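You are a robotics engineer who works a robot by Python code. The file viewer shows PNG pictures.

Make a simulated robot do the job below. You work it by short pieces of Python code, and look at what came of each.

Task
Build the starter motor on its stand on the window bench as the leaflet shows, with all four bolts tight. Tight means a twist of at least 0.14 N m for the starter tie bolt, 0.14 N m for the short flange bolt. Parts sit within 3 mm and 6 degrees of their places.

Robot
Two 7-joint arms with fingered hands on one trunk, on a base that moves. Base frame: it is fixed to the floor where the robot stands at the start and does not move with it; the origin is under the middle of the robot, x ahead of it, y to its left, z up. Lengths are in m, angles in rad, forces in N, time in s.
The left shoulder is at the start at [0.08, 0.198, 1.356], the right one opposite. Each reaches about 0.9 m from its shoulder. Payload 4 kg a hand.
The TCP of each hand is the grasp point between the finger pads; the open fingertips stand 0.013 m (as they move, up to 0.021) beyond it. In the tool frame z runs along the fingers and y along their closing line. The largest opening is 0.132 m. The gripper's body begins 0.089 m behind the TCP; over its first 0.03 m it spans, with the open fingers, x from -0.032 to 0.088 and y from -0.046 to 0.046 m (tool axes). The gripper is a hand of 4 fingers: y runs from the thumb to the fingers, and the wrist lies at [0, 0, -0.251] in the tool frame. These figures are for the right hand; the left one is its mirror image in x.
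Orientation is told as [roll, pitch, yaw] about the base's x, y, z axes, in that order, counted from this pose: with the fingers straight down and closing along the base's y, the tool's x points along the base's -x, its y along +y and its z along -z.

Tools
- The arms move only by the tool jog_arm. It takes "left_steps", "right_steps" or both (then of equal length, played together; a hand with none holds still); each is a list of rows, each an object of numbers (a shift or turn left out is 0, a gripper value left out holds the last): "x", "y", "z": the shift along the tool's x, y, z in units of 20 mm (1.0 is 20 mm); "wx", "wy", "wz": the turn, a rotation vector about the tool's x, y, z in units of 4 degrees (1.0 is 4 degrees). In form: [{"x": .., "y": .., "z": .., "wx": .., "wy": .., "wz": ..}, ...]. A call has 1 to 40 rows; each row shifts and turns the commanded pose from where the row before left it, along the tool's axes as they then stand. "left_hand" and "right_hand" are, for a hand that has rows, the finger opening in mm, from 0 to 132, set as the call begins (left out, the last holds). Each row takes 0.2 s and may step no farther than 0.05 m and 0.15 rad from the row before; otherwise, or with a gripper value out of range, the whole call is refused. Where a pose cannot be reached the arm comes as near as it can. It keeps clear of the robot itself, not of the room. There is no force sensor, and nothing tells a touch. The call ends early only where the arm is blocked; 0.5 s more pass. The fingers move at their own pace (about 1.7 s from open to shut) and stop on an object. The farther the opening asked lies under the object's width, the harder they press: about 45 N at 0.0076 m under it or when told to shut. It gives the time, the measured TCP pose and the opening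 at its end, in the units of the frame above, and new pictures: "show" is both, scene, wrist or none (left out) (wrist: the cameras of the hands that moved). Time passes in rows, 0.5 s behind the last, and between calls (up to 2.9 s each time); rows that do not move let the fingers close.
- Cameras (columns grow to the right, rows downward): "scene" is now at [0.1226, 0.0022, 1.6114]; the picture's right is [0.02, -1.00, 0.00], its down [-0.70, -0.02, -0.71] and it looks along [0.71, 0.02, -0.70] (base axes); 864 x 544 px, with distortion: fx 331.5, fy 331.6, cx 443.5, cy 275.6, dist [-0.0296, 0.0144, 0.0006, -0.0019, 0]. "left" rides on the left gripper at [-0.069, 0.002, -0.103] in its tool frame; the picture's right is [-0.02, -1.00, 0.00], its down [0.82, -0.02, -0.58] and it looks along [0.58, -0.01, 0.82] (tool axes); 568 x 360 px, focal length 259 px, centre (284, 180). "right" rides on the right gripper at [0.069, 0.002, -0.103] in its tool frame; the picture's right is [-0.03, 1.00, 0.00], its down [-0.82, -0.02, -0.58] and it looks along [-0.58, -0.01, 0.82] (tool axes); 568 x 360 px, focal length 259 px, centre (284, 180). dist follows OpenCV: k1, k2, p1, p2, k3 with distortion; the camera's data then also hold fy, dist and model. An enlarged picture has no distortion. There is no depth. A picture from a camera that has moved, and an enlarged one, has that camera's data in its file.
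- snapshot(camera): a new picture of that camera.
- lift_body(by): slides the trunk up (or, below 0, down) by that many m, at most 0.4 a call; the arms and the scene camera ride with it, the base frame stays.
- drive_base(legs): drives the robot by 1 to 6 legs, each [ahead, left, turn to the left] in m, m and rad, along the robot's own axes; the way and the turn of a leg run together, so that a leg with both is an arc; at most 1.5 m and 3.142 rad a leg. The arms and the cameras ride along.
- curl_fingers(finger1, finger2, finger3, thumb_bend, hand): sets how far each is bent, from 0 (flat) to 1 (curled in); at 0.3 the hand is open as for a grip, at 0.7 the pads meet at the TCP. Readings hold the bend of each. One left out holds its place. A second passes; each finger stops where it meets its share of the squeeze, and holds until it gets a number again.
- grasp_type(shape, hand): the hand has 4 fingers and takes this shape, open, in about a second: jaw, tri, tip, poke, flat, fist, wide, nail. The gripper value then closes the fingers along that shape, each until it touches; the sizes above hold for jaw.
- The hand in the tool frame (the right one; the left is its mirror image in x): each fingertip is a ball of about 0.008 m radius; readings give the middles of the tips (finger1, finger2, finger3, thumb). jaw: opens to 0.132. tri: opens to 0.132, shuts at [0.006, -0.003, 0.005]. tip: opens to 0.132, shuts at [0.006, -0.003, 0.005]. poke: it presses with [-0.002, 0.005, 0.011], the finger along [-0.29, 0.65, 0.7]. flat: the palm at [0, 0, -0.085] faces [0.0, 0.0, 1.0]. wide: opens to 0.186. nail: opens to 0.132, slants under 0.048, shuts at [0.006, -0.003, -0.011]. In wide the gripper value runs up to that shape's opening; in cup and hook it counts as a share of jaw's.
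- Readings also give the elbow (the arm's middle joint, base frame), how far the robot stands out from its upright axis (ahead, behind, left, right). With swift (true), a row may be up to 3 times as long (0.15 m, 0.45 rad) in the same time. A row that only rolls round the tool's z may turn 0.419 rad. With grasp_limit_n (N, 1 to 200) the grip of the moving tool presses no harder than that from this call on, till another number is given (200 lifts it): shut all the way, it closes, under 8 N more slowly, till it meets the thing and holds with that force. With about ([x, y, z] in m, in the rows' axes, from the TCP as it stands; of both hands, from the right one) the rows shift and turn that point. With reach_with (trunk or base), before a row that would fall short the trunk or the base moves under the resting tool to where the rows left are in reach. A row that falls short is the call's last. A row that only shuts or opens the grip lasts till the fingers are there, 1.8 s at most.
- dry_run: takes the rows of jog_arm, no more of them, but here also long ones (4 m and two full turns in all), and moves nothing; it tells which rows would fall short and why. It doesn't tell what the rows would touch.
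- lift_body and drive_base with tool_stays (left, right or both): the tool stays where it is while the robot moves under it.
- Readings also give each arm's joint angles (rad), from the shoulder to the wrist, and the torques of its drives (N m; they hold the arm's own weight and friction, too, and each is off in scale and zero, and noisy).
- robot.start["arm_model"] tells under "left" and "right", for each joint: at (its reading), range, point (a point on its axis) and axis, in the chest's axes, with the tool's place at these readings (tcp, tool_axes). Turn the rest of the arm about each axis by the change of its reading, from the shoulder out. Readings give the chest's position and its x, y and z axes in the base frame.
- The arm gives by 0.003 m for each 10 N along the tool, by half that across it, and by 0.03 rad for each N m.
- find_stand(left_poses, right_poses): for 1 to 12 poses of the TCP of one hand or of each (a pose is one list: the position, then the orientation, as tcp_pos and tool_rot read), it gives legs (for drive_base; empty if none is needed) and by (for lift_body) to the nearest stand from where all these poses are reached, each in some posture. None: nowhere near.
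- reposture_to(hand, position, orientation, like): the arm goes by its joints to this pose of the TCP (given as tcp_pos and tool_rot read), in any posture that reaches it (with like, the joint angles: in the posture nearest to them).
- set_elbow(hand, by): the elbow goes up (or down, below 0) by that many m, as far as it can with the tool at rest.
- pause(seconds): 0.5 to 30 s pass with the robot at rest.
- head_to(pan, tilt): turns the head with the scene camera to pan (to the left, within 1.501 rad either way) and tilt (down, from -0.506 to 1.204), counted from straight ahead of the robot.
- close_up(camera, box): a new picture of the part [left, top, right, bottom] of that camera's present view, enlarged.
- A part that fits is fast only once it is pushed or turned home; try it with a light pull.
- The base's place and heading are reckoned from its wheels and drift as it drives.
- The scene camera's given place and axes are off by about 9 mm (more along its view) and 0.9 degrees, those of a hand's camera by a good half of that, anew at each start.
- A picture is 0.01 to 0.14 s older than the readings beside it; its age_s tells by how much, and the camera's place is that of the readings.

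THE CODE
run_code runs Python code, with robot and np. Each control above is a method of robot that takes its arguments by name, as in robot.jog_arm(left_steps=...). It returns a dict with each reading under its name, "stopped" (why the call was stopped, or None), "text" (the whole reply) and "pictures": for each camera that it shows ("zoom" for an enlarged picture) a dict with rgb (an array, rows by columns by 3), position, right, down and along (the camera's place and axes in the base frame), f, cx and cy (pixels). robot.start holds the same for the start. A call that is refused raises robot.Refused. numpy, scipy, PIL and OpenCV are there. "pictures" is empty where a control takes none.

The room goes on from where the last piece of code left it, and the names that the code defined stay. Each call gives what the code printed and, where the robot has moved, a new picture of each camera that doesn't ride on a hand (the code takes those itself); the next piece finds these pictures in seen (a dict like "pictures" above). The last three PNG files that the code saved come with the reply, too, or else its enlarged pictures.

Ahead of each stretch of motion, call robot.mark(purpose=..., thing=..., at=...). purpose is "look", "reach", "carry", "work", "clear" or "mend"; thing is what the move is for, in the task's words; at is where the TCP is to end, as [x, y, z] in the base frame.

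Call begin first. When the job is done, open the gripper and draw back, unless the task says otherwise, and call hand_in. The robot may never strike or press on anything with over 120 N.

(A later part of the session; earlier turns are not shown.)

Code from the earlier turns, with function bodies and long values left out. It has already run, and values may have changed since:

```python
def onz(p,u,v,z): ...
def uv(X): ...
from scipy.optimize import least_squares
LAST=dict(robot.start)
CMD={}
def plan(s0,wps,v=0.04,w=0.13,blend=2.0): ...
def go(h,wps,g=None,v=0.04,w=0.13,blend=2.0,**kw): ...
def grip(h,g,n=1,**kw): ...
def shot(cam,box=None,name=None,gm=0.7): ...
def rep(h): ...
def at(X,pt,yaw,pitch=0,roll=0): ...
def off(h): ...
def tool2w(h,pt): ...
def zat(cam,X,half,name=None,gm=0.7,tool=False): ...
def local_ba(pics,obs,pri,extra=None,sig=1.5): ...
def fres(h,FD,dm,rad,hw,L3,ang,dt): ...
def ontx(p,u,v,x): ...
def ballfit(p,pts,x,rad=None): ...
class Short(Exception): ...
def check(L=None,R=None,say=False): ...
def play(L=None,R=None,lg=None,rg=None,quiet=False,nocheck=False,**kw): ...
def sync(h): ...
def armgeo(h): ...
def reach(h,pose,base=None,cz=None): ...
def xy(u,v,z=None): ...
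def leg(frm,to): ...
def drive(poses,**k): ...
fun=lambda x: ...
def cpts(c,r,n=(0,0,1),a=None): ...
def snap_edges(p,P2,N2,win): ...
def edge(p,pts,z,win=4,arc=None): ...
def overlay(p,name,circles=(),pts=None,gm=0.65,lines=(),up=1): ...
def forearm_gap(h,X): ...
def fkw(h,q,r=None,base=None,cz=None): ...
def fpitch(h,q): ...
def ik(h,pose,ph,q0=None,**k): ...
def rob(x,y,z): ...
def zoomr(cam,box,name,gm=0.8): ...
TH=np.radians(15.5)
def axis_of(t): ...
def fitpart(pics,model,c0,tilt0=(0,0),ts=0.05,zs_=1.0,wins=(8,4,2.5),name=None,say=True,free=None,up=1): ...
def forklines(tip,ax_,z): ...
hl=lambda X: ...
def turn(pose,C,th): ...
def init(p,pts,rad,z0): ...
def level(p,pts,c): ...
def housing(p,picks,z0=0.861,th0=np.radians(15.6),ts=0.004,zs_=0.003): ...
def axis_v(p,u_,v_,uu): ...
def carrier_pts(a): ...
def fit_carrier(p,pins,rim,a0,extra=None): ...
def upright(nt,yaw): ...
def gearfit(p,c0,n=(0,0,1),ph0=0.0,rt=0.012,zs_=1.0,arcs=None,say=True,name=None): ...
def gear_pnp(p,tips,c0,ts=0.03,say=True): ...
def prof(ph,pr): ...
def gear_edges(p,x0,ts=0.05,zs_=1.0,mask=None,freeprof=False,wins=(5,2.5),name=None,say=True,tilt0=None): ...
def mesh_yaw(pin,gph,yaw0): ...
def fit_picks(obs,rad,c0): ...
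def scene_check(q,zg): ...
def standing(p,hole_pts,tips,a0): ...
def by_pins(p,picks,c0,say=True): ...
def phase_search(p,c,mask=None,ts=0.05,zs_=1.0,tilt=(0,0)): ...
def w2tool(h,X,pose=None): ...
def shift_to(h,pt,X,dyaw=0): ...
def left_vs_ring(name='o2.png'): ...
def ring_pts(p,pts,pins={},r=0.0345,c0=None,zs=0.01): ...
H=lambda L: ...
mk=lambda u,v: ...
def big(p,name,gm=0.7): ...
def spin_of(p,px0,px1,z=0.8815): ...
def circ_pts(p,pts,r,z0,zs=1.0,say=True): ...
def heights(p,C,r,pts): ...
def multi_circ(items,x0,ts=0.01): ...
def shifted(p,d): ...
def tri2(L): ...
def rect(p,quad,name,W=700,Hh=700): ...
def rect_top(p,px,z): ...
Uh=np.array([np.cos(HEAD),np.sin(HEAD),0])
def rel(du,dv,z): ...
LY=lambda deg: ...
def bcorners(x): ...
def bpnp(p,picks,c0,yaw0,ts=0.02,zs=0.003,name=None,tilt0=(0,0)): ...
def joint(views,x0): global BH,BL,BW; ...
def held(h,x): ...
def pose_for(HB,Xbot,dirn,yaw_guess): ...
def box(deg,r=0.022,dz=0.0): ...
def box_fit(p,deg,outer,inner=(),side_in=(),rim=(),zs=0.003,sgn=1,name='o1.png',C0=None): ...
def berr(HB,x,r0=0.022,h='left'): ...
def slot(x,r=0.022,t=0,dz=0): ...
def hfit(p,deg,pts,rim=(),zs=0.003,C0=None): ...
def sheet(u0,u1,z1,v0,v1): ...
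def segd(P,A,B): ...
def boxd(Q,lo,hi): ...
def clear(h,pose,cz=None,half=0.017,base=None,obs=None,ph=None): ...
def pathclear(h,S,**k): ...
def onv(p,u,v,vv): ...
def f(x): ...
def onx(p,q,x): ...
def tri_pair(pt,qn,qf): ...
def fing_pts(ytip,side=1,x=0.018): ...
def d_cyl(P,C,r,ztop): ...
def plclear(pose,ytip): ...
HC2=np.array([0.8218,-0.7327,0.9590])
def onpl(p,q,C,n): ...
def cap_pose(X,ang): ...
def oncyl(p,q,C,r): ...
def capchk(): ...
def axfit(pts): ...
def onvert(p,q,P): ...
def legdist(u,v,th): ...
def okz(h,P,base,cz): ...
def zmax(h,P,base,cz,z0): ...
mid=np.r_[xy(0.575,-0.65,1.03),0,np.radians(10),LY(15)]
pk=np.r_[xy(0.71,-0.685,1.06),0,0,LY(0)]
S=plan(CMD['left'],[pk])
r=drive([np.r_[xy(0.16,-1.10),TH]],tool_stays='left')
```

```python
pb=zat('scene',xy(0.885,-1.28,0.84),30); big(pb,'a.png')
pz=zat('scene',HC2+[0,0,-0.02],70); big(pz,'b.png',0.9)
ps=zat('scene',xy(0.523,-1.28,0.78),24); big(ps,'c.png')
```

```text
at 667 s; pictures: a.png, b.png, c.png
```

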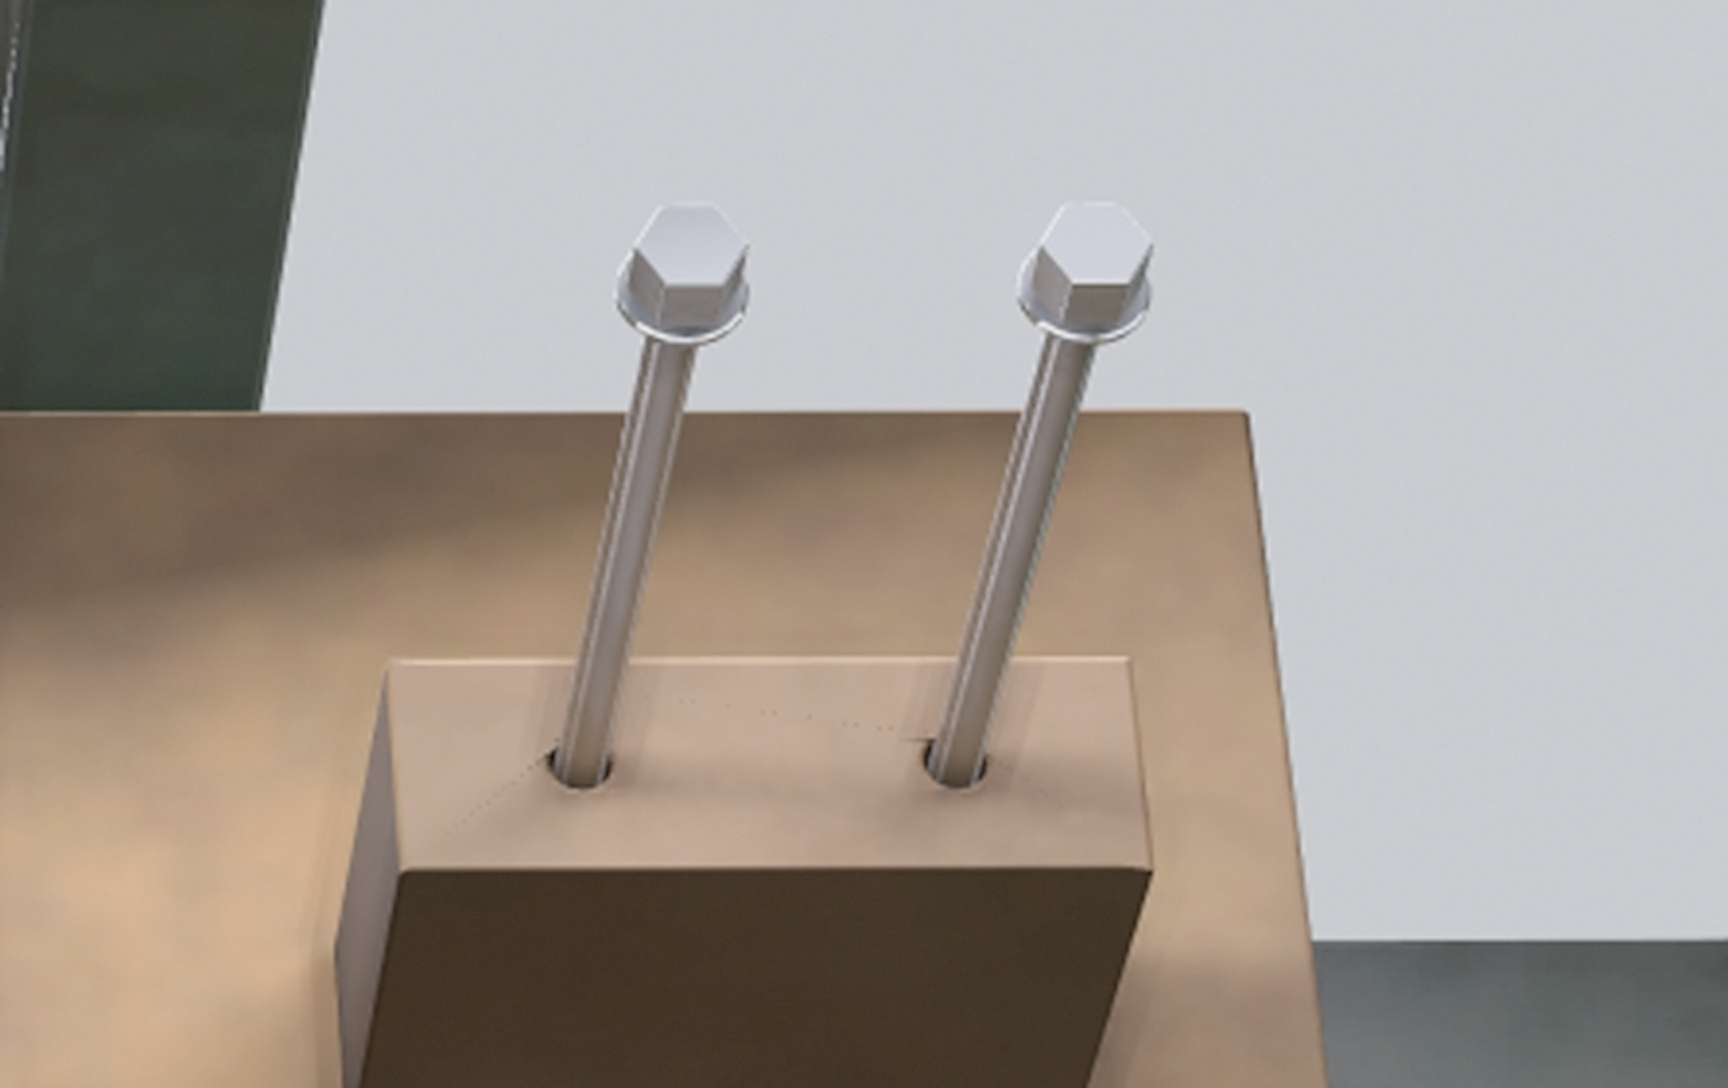

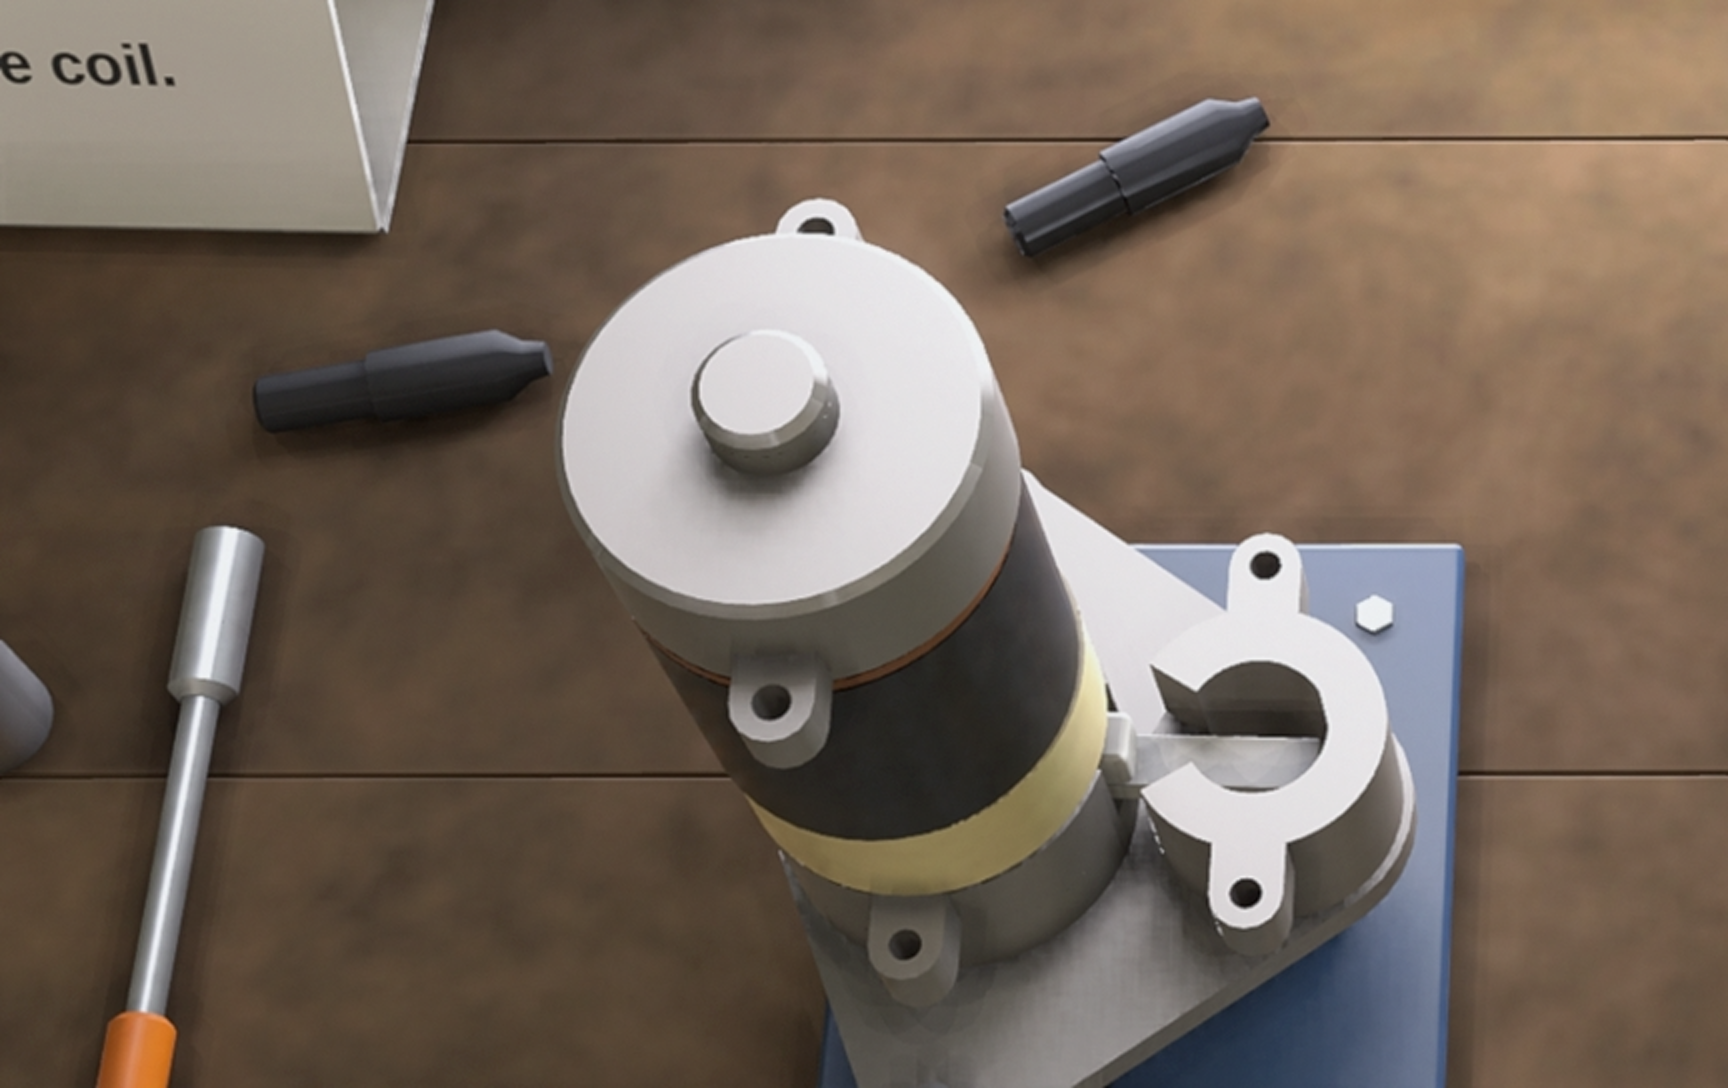

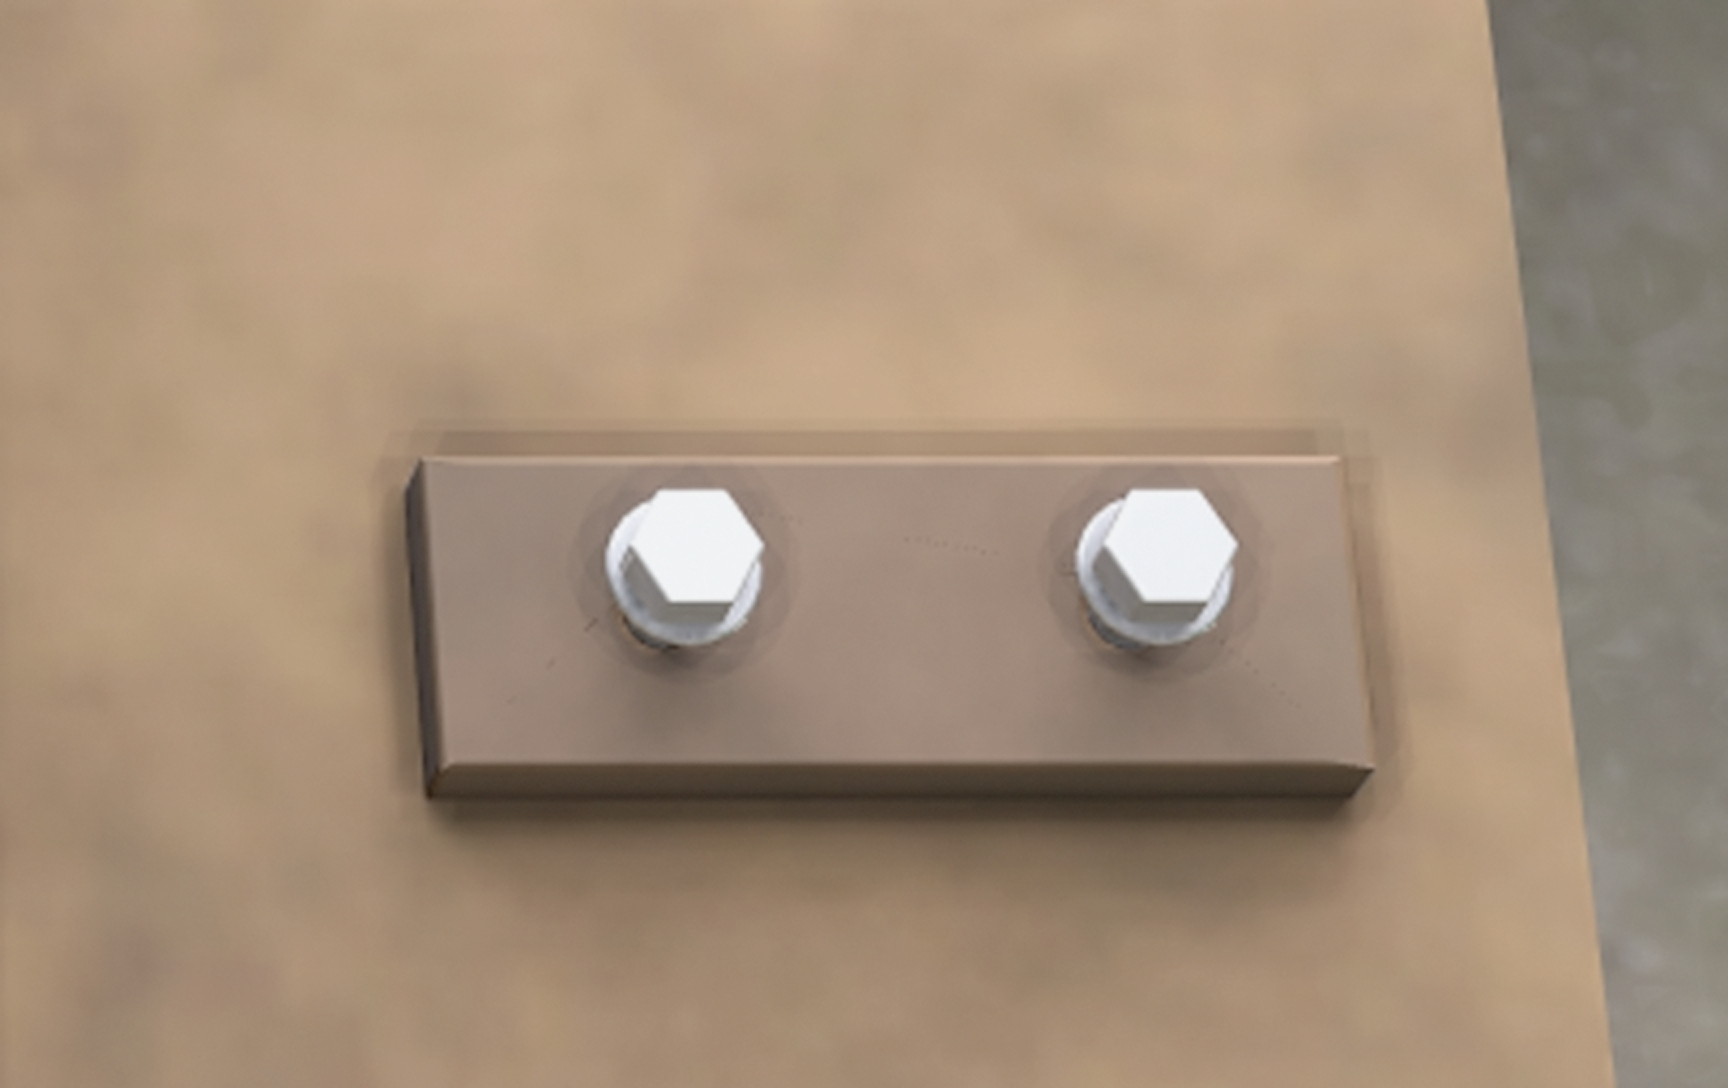

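```python
TB=[onz(pb,*H([q])[0],0.892) for q in ((691,244),(1096,243))]; print([uv(t[:2]) for t in TB])
hh=onz(pz,*H([(905,943)])[0],0.860); s1=onz(pz,*H([(1266,564)])[0],0.860); s2=onz(pz,*H([(1245,891)])[0],0.860)
print('housing',uv(hh[:2]),uv(s1[:2]),uv(s2[:2]))
for z in (0.972,0.975,0.978): print(z,uv(onz(pz,*H([(772,702)])[0],z)[:2]),uv(onz(pz,*H([(816,232)])[0],z)[:2]))
LEAN=np.radians(-10)
FR=np.array([-0.018,0.0,0.005])
X=TB[0]+np.r_[xy(0.0013,-0.0034),0]
hv=at(X+[0,0,0.022],FR,TH+np.radians(-30),LEAN)
hi=hv.copy(); hi[2]+=0.03; hi[:2]-=0.02*Uh[:2]
S=plan(CMD['right'],[hi,(hv,0.015)]); print([reach('right',s)[2] for s in S])
assert check(R=S)
robot.mark(purpose='reach',thing='starter tie bolt',at=[float(x) for x in hv[:3]-[0,0,0.025]])
play(R=S,rg=20); sync('left')
p=shot('right'); big(p,'a.png',0.9)
p1=zat('right',X,45); big(p1,'b.png',0.9)
```

```text
[array([ 0.8811, -1.2531]), array([ 0.8812, -1.2931])]
housing [ 0.5452 -0.9213] [ 0.6303 -0.99  ] [ 0.5565 -0.9895]
0.972 [ 0.5491 -0.9194] [ 0.6452 -0.918 ]
0.975 [ 0.5478 -0.9203] [ 0.6435 -0.9188]
0.978 [ 0.5465 -0.9211] [ 0.6417 -0.9196]
[(13, 20), (10, 21), (6, 22), (0, 24), (-5, 22), (-6, 17), (-9, 12), (-12, 5), (-15, 0), (-18, -5), (-20, -9), (-21, -10)]
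right t 670.3 pos [ 1.1663 -0.9701  0.9186] rot [-0.0019 -0.1752 -0.2519] err mm [-1.8  0.2  2.8] mrad [-2. -1.  1.] grip 0.0195
   q [-0.117, 0.824, 0.208, 0.44, 2.562, 1.587, 1.761] tq [-1.18, 18.92, 12.81, 4.81, -0.08, -0.18, 0.05] elbow [0.8429, -1.0732, 1.2348] chest z 1.4027
at 670 s; pictures: scene, a.png, b.png
```

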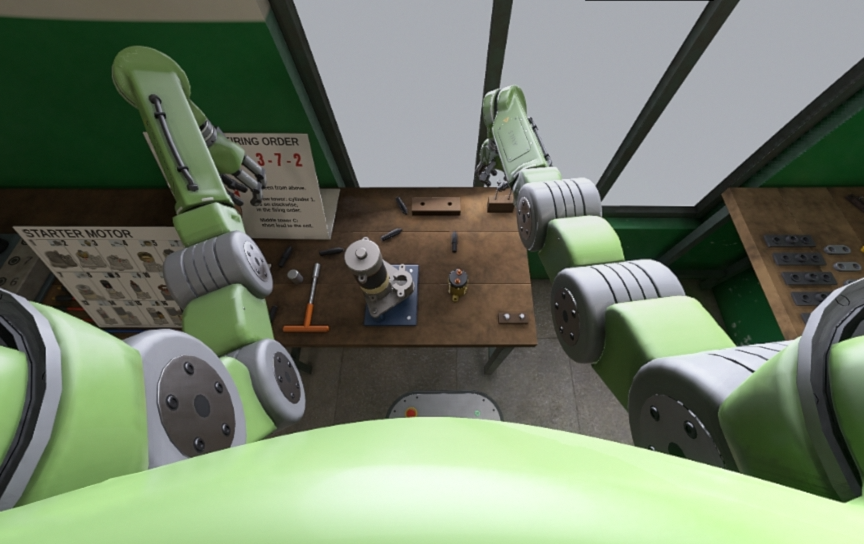

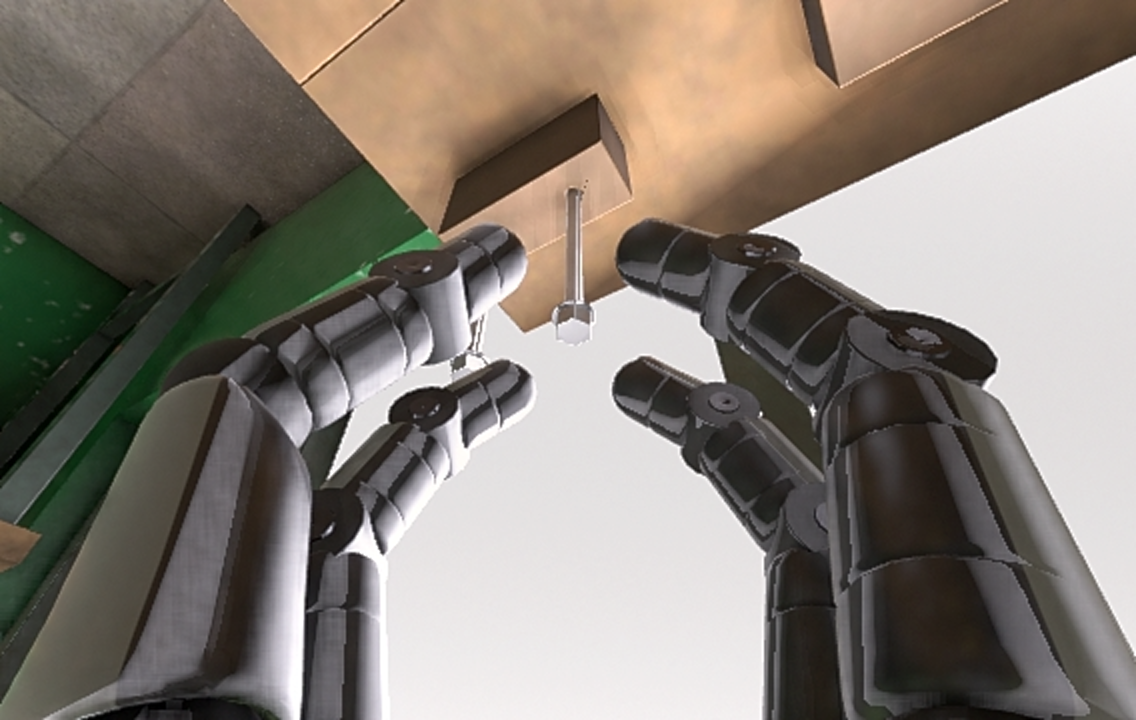

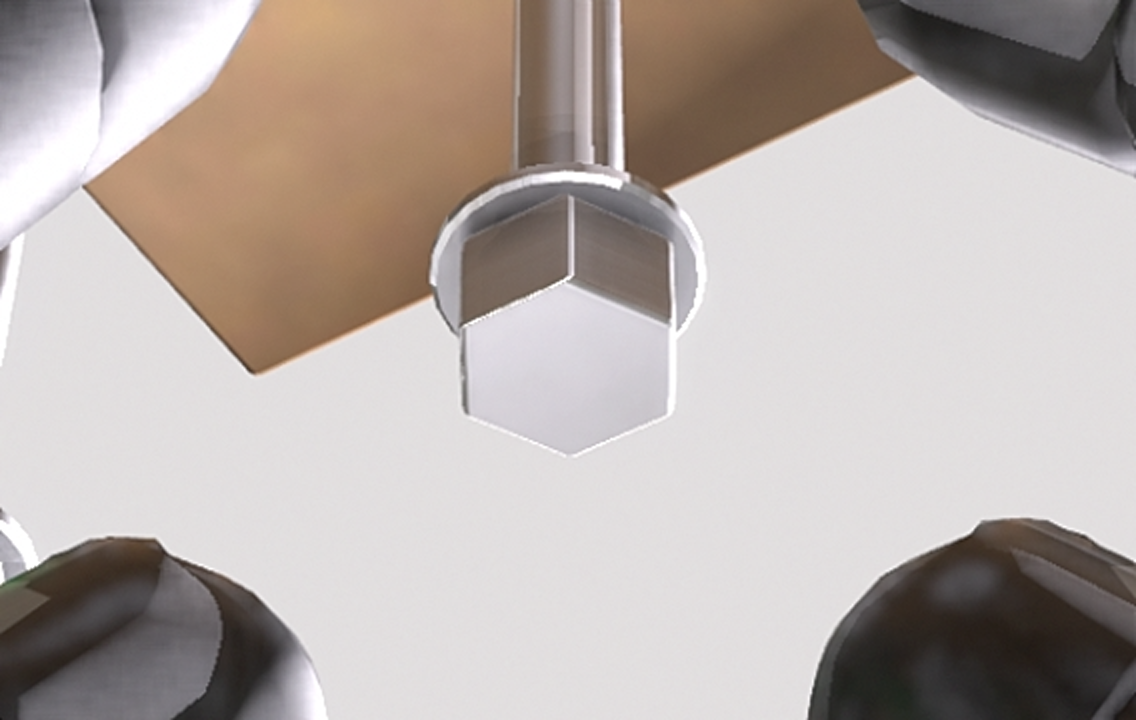

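```python
def hexpts(x,R=0.00577,h=0.0): a=x[3]+np.radians(60)*np.arange(6); return x[:3]+np.c_[R*np.cos(a),R*np.sin(a),np.full(6,h)]
def hexfit(views,z0,zs=0.002,R=0.00577,say=True):
    """views: (pic, 2x-picks of top corners); corners are matched by angle"""
    p,Q=views[0]; P=np.array([onz(p,*q,z0) for q in H(Q)]); 
    s=least_squares(lambda c:np.linalg.norm(P[:,:2]-c,axis=1)-R,P[:,:2].mean(0),x_scale=0.001); c=s.x
    a=np.arctan2(P[:,1]-c[1],P[:,0]-c[0]); a0=np.angle(np.exp(6j*a).mean())/6
    def f(x):
        out=[]
        for p,Q in views:
            W=np.array([onz(p,*q,x[2]) for q in H(Q)]); Hx=hexpts(x,R)
            for w in W:
                k=np.argmin(np.linalg.norm(Hx-w,axis=1)); out+=list((Hx[k]-w)[:2]*1000)
        return np.r_[out,(x[2]-z0)/zs*0.1]
    s=least_squares(f,np.r_[c,z0,a0],x_scale=[0.001]*3+[0.1]); x=s.x
    if say: print('hex',x[:3],uv(x[:2]),'corner dir',round(np.degrees(x[3]-TH)%60,1),'res',np.round(np.abs(s.fun[:-1]).max(),2))
    return x
v1=(p1,[(570,279),(460,326),(464,414),(570,459),(673,416),(676,326)])
hx=hexfit([v1],0.892,zs=1.0); hx=hexfit([v1],0.892,zs=0.001)
print('hole',onz(p,*H([(574,191)])[0],0.81))
print(LAST['right_fingertips'])
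tg=shift_to('right',FR,hx[:3]+[0,0,-0.0035]); print(tg-CMD['right'])
go('right',[tg],v=0.008)
print(w2tool('right',hx[:3]))
p2=zat('right',hx[:3],45); big(p2,'b.png',0.9)
```

```text
hex [ 1.1892 -0.976   0.8894] [ 0.8851 -1.2583] corner dir 28.7 res 0.12
hex [ 1.1883 -0.9757  0.8905] [ 0.8843 -1.2578] corner dir 28.7 res 0.13
hole [ 1.1849 -0.9744  0.81  ]
[[0.0176, 0.0169, 0.0051], [-0.0181, 0.0178, 0.0048], [-0.0182, -0.0176, 0.0053], [0.018, -0.0167, 0.0053]]
[ 0.004  -0.001  -0.0299  0.      0.      0.    ]
right t 672.0 pos [ 1.1705 -0.9713  0.8887] rot [-0.0015 -0.1764 -0.2521] err mm [-1.6  0.   2.8] mrad [-1. -2.  1.] grip 0.0195
   q [-0.113, 1.065, -0.126, 0.372, 2.635, 1.382, 1.854] tq [-0.78, 18.94, 11.77, 5.02, 0.05, -0.22, 0.03] elbow [0.8583, -1.0674, 1.25] chest z 1.4024
[-0.0184  0.0002  0.0015]
at 672 s; pictures: scene, b.png
```

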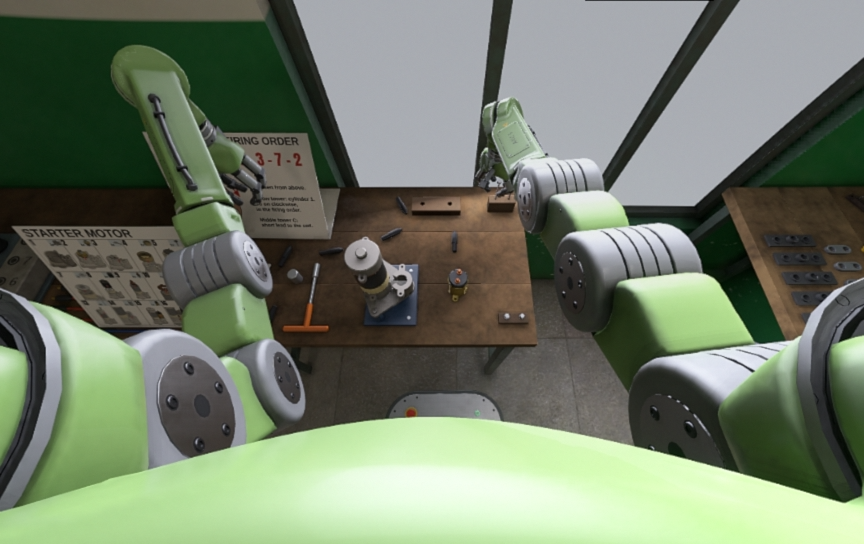

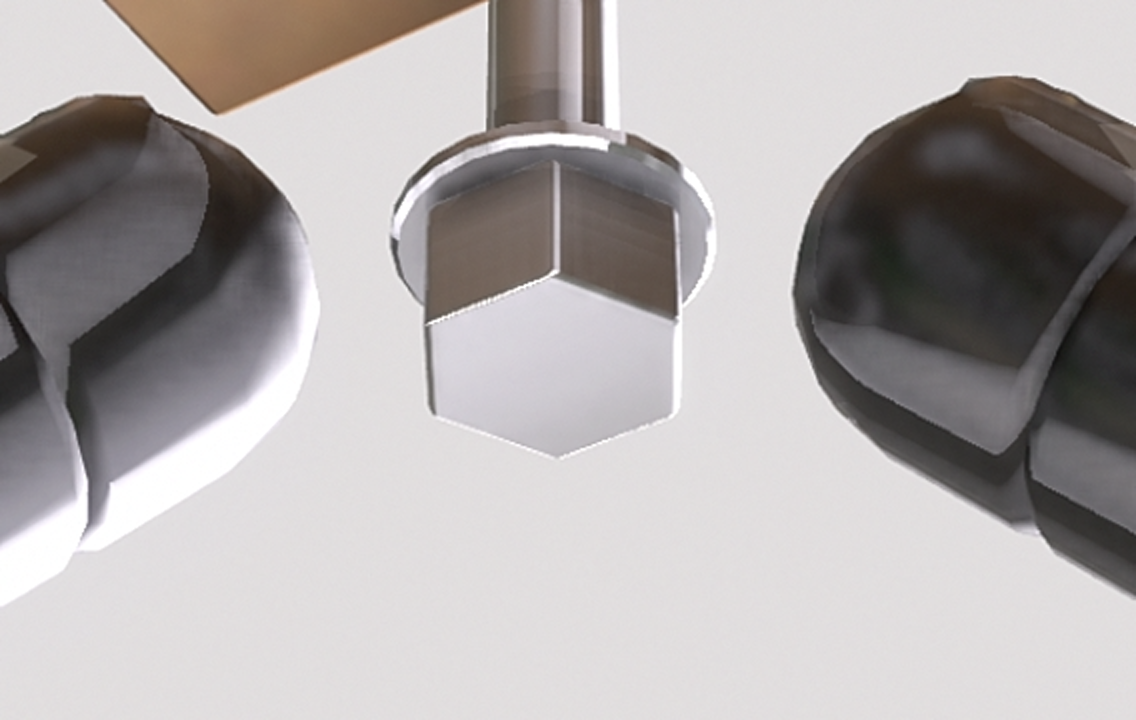

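```python
v2=(p2,[(557,272),(425,323),(431,414),(558,461),(678,415),(683,321)])
for vs in ([v2],[v1,v2]):
    hx=hexfit(vs,0.891,zs=1.0); print(w2tool('right',hx[:3]))
print(onvert(p2,(557,162),hexpts(hx)[np.argmin(np.linalg.norm(hexpts(hx)-p2['position'],axis=1))])[2]-hx[2])
```

```text
hex [ 1.1886 -0.9761  0.8907] [ 0.8846 -1.2583] corner dir 29.0 res 0.11
[-0.0188 -0.0001  0.0013]
hex [ 1.1865 -0.9754  0.8925] [ 0.8827 -1.257 ] corner dir 28.9 res 0.32
[-0.017   0.     -0.0008]
-0.005524873198613278
at 672 s; pictures: none, as the robot has not moved
```

```python
grip('right',0,n=4,grasp_limit_n=12,quiet=True); print(LAST['right_fingertips'])
c=CMD['right'].copy(); up=c.copy(); up[2]+=0.025
robot.mark(purpose='carry',thing='starter tie bolt',at=[float(x) for x in up[:3]])
go('right',[up],v=0.01)
p=shot('right'); big(p,'a.png',0.9)
p3=zat('right',np.array([-0.018,0,0.002]),45,tool=True); big(p3,'b.png',0.9)
```

```text
[[0.0178, 0.0066, 0.0049], [-0.0186, 0.005, 0.0025], [-0.0172, -0.0071, 0.0025], [0.018, -0.0043, 0.004]]
right t 675.4 pos [ 1.1724 -0.9723  0.9133] rot [-0.0005 -0.1752 -0.2542] err mm [ 0.3 -1.   2.4] mrad [-0. -1. -1.] grip 0.0001
   q [-0.11, 0.904, 0.065, 0.489, 2.571, 1.567, 1.765] tq [-0.61, 18.84, 12.4, 5.19, -0.12, -0.09, 0.02] elbow [0.8469, -1.0734, 1.232] chest z 1.4023
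at 675 s; pictures: scene, a.png, b.png
```

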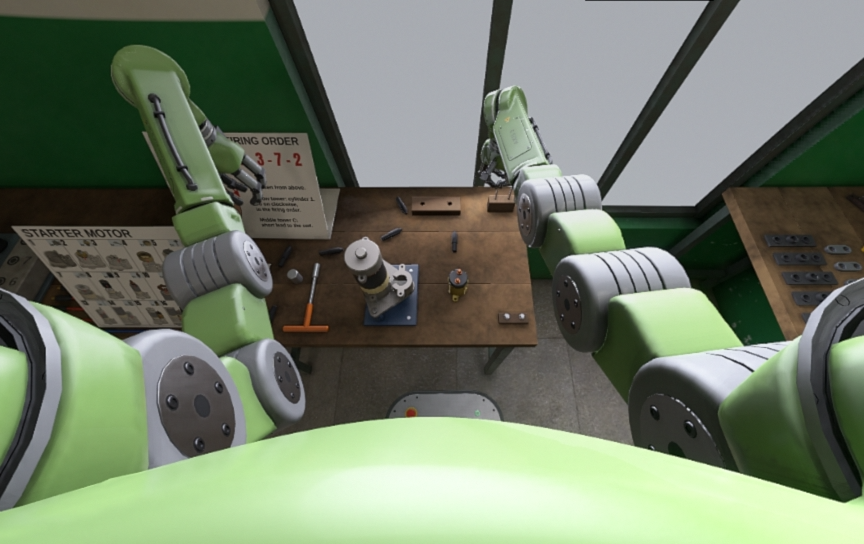

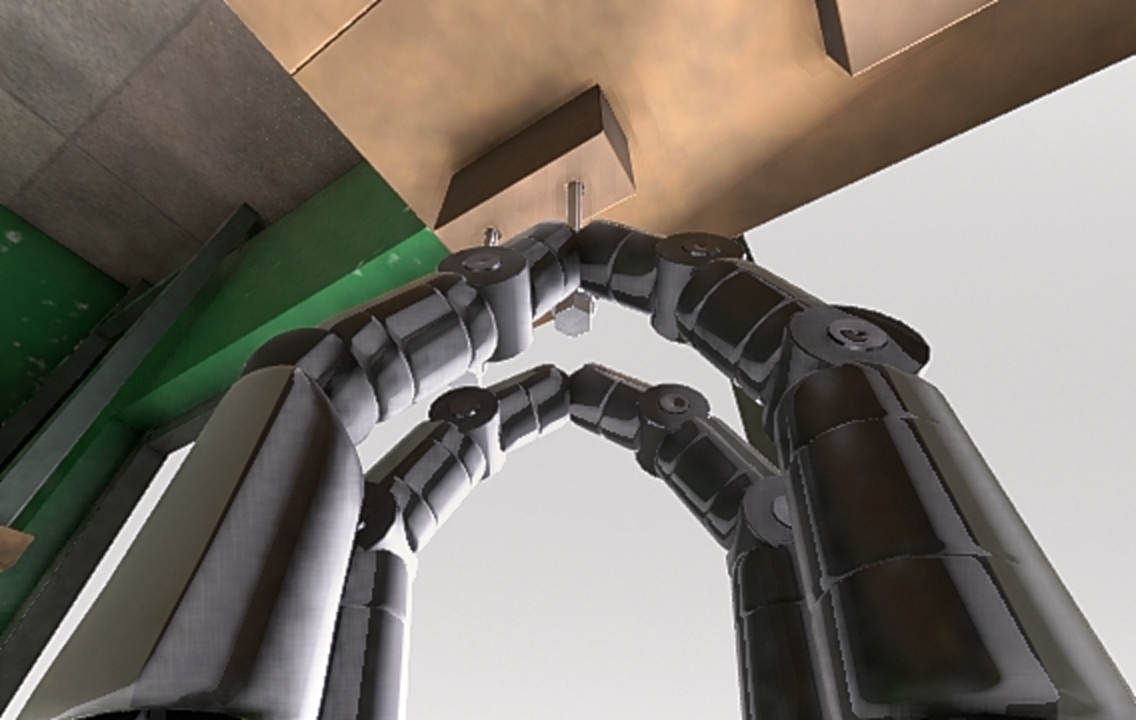

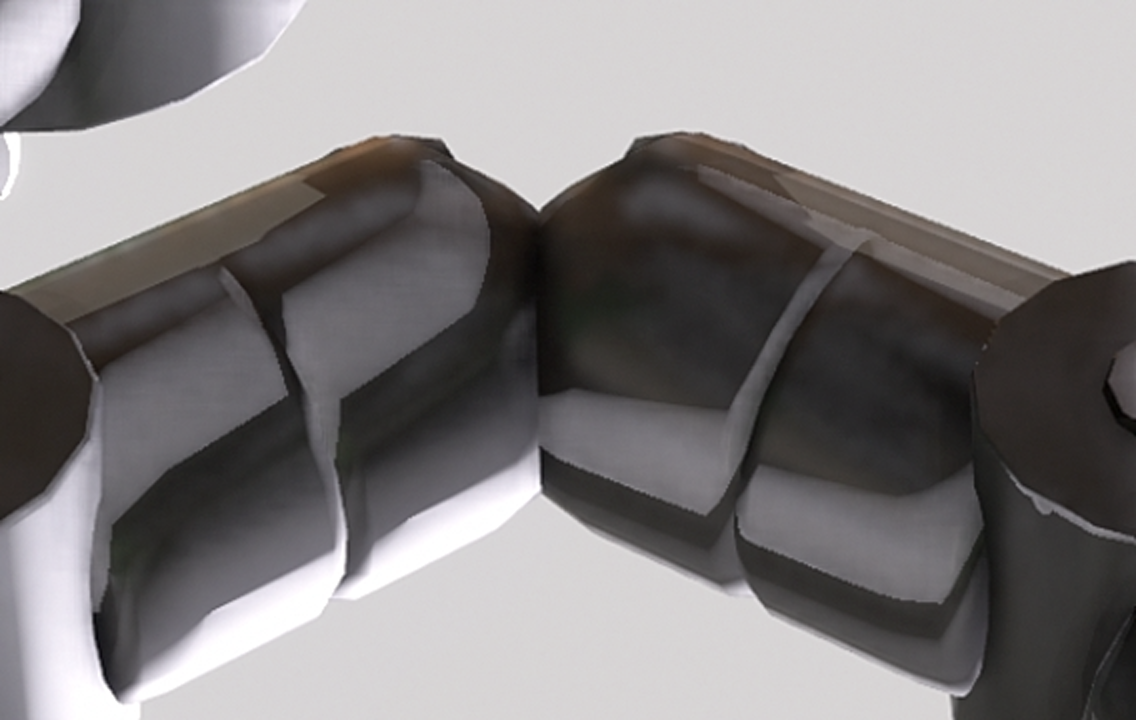

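```python
p3=zat('right',hx[:3],45); big(p3,'b.png',0.9)
pb=zat('scene',xy(0.885,-1.28,0.87),36); big(pb,'a.png')
```

```text
at 675 s; pictures: b.png, a.png
```

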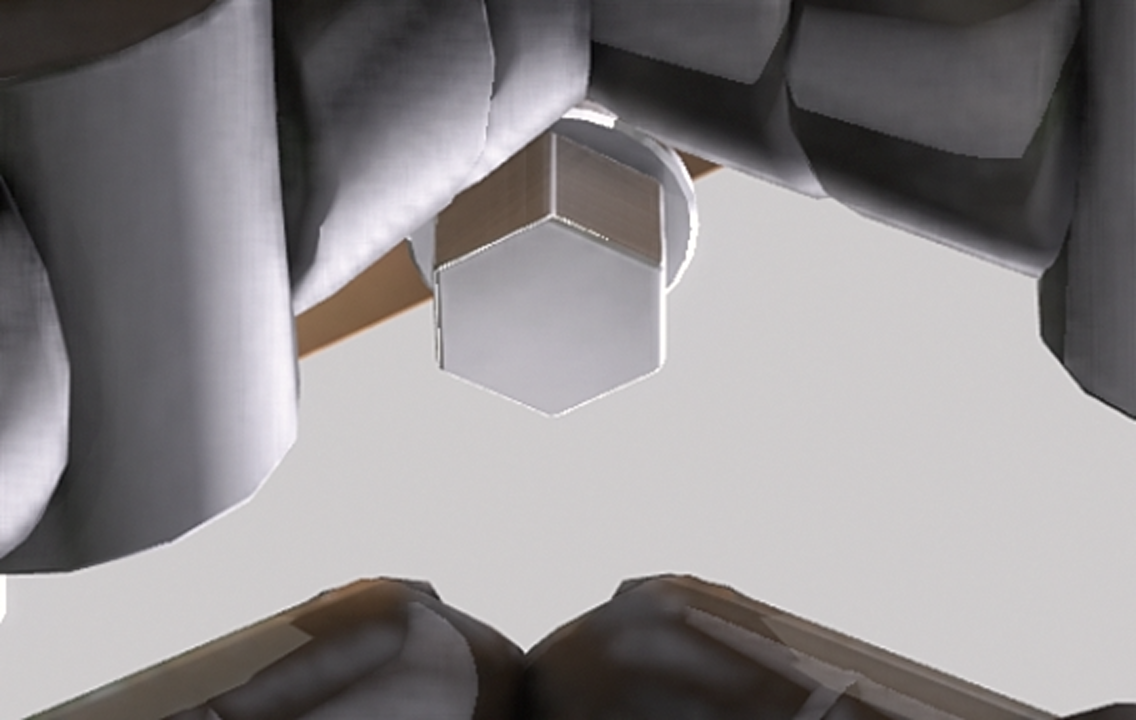

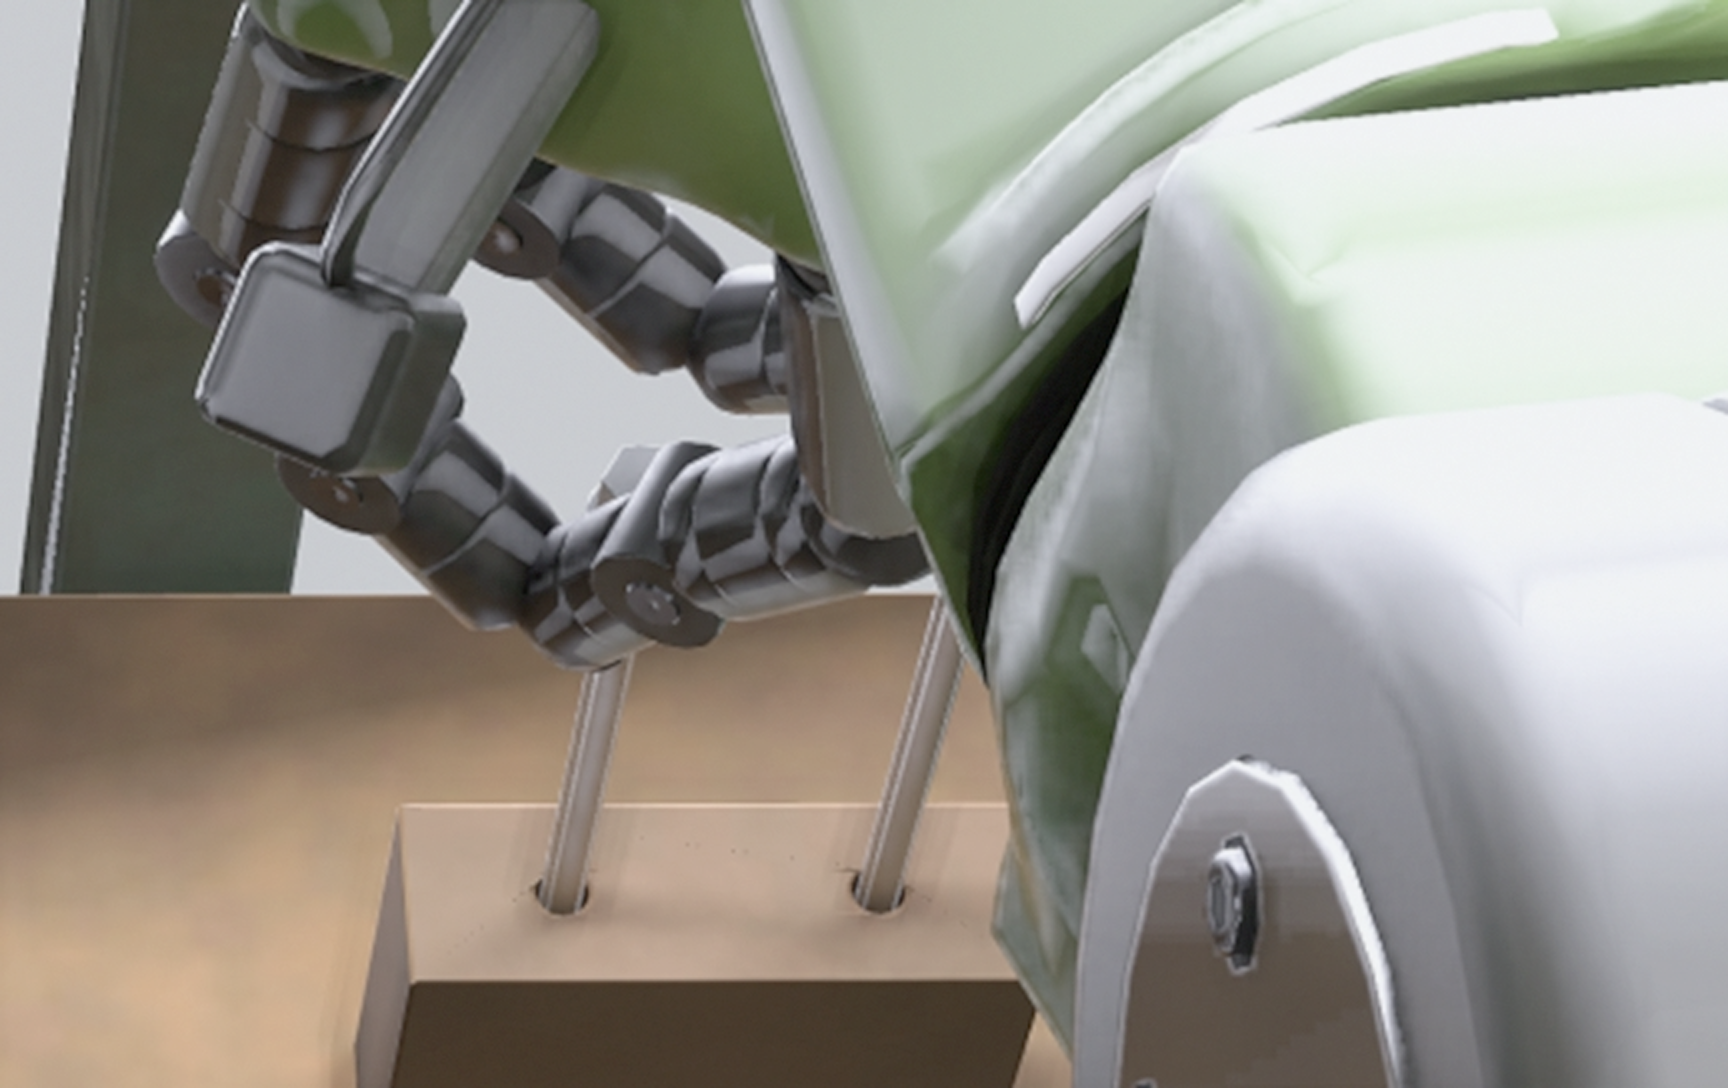

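```python
v3=(p3,[(553,216),(435,268),(438,368),(552,417),(665,367),(665,268)])
hx3=hexfit([v3],0.891,zs=1.0); hx3=hexfit([v3],0.892,zs=0.0003); hexfit([v1],0.892,zs=0.0003); hexfit([v2],0.892,zs=0.0003)
print(uv(onz(pb,*H([(622,446)])[0],0.892)[:2]),uv(TB[0][:2])+[0.005,0.0029])
print(LAST['right_bend'])
```

```text
hex [ 1.1854 -0.9757  0.8911] [ 0.8816 -1.257 ] corner dir 28.8 res 0.12
hex [ 1.1848 -0.9755  0.8919] [ 0.881  -1.2566] corner dir 28.8 res 0.16
hex [ 1.1872 -0.9754  0.8917] [ 0.8834 -1.2572] corner dir 28.7 res 0.14
hex [ 1.1874 -0.9758  0.8917] [ 0.8835 -1.2576] corner dir 29.0 res 0.13
[ 0.8826 -1.249 ] [ 0.8861 -1.2502]
[0.71, 0.72, 0.71, 0.7]
at 675 s; pictures: none, as the robot has not moved
```

```python
hx=hexfit([v3],0.8915,zs=0.0005)
robot.mark(purpose='mend',thing='starter tie bolt',at=[float(x) for x in hx[:3]])
tg=shift_to('right',FR,hx[:3]+[0,0,-0.002]); c=CMD['right'].copy(); c2=tg.copy(); c2[2]=c[2]-0.003
go('right',[c,(c2,0.003),(tg,0.008)],g=20)
print(w2tool('right',hx[:3]))
p2=zat('right',np.array([-0.018,0,0.004]),45,tool=True); big(p2,'b.png',0.9)
```

```text
hex [ 1.1852 -0.9756  0.8914] [ 0.8814 -1.2569] corner dir 28.8 res 0.13
right t 677.8 pos [ 1.1672 -0.97    0.8909] rot [-0.0014 -0.1749 -0.2534] err mm [ 0.4 -0.   2.1] mrad [-1. -0. -0.] grip 0.0199
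   q [-0.117, 0.967, -0.028, 0.429, 2.609, 1.456, 1.824] tq [-0.89, 18.76, 12.4, 5.06, 0.05, -0.07, 0.01] elbow [0.8484, -1.0703, 1.2379] chest z 1.4023
[-0.0186 -0.0009  0.0028]
at 678 s; pictures: scene, b.png
```

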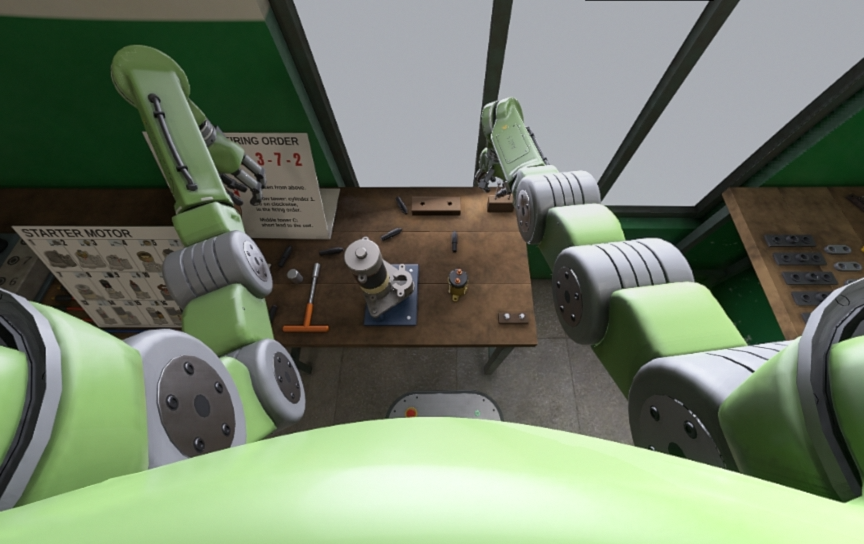

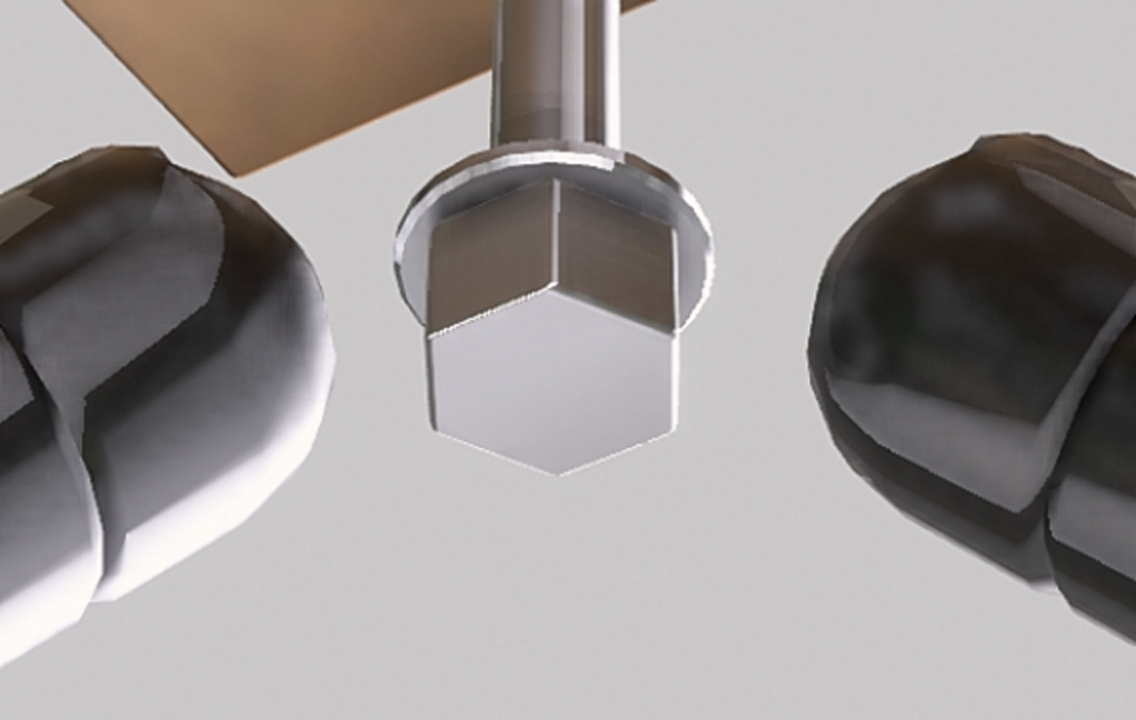

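```python
grip('right',3,n=3,grasp_limit_n=6); print(LAST['right_fingertips'],LAST['right_bend'])
p2=zat('right',np.array([-0.018,0,0.004]),45,tool=True); big(p2,'b.png',0.9)
```

```text
right t 679.4 pos [ 1.1676 -0.97    0.8911] rot [-0.0012 -0.1768 -0.2529] err mm [ 0.7 -0.1  2.3] mrad [-1. -2.  0.] grip 0.0066
   q [-0.117, 0.967, -0.028, 0.429, 2.609, 1.454, 1.824] tq [-0.98, 17.7, 11.54, 4.69, 0.13, -0.04, 0.04] elbow [0.8516, -1.0705, 1.2365] chest z 1.4023
[[0.0175, 0.0065, 0.0029], [-0.0168, 0.0113, 0.0048], [-0.0178, -0.0109, 0.005], [0.0178, -0.0069, 0.0031]] [0.71, 0.68, 0.69, 0.69]
at 679 s; pictures: scene, b.png
```

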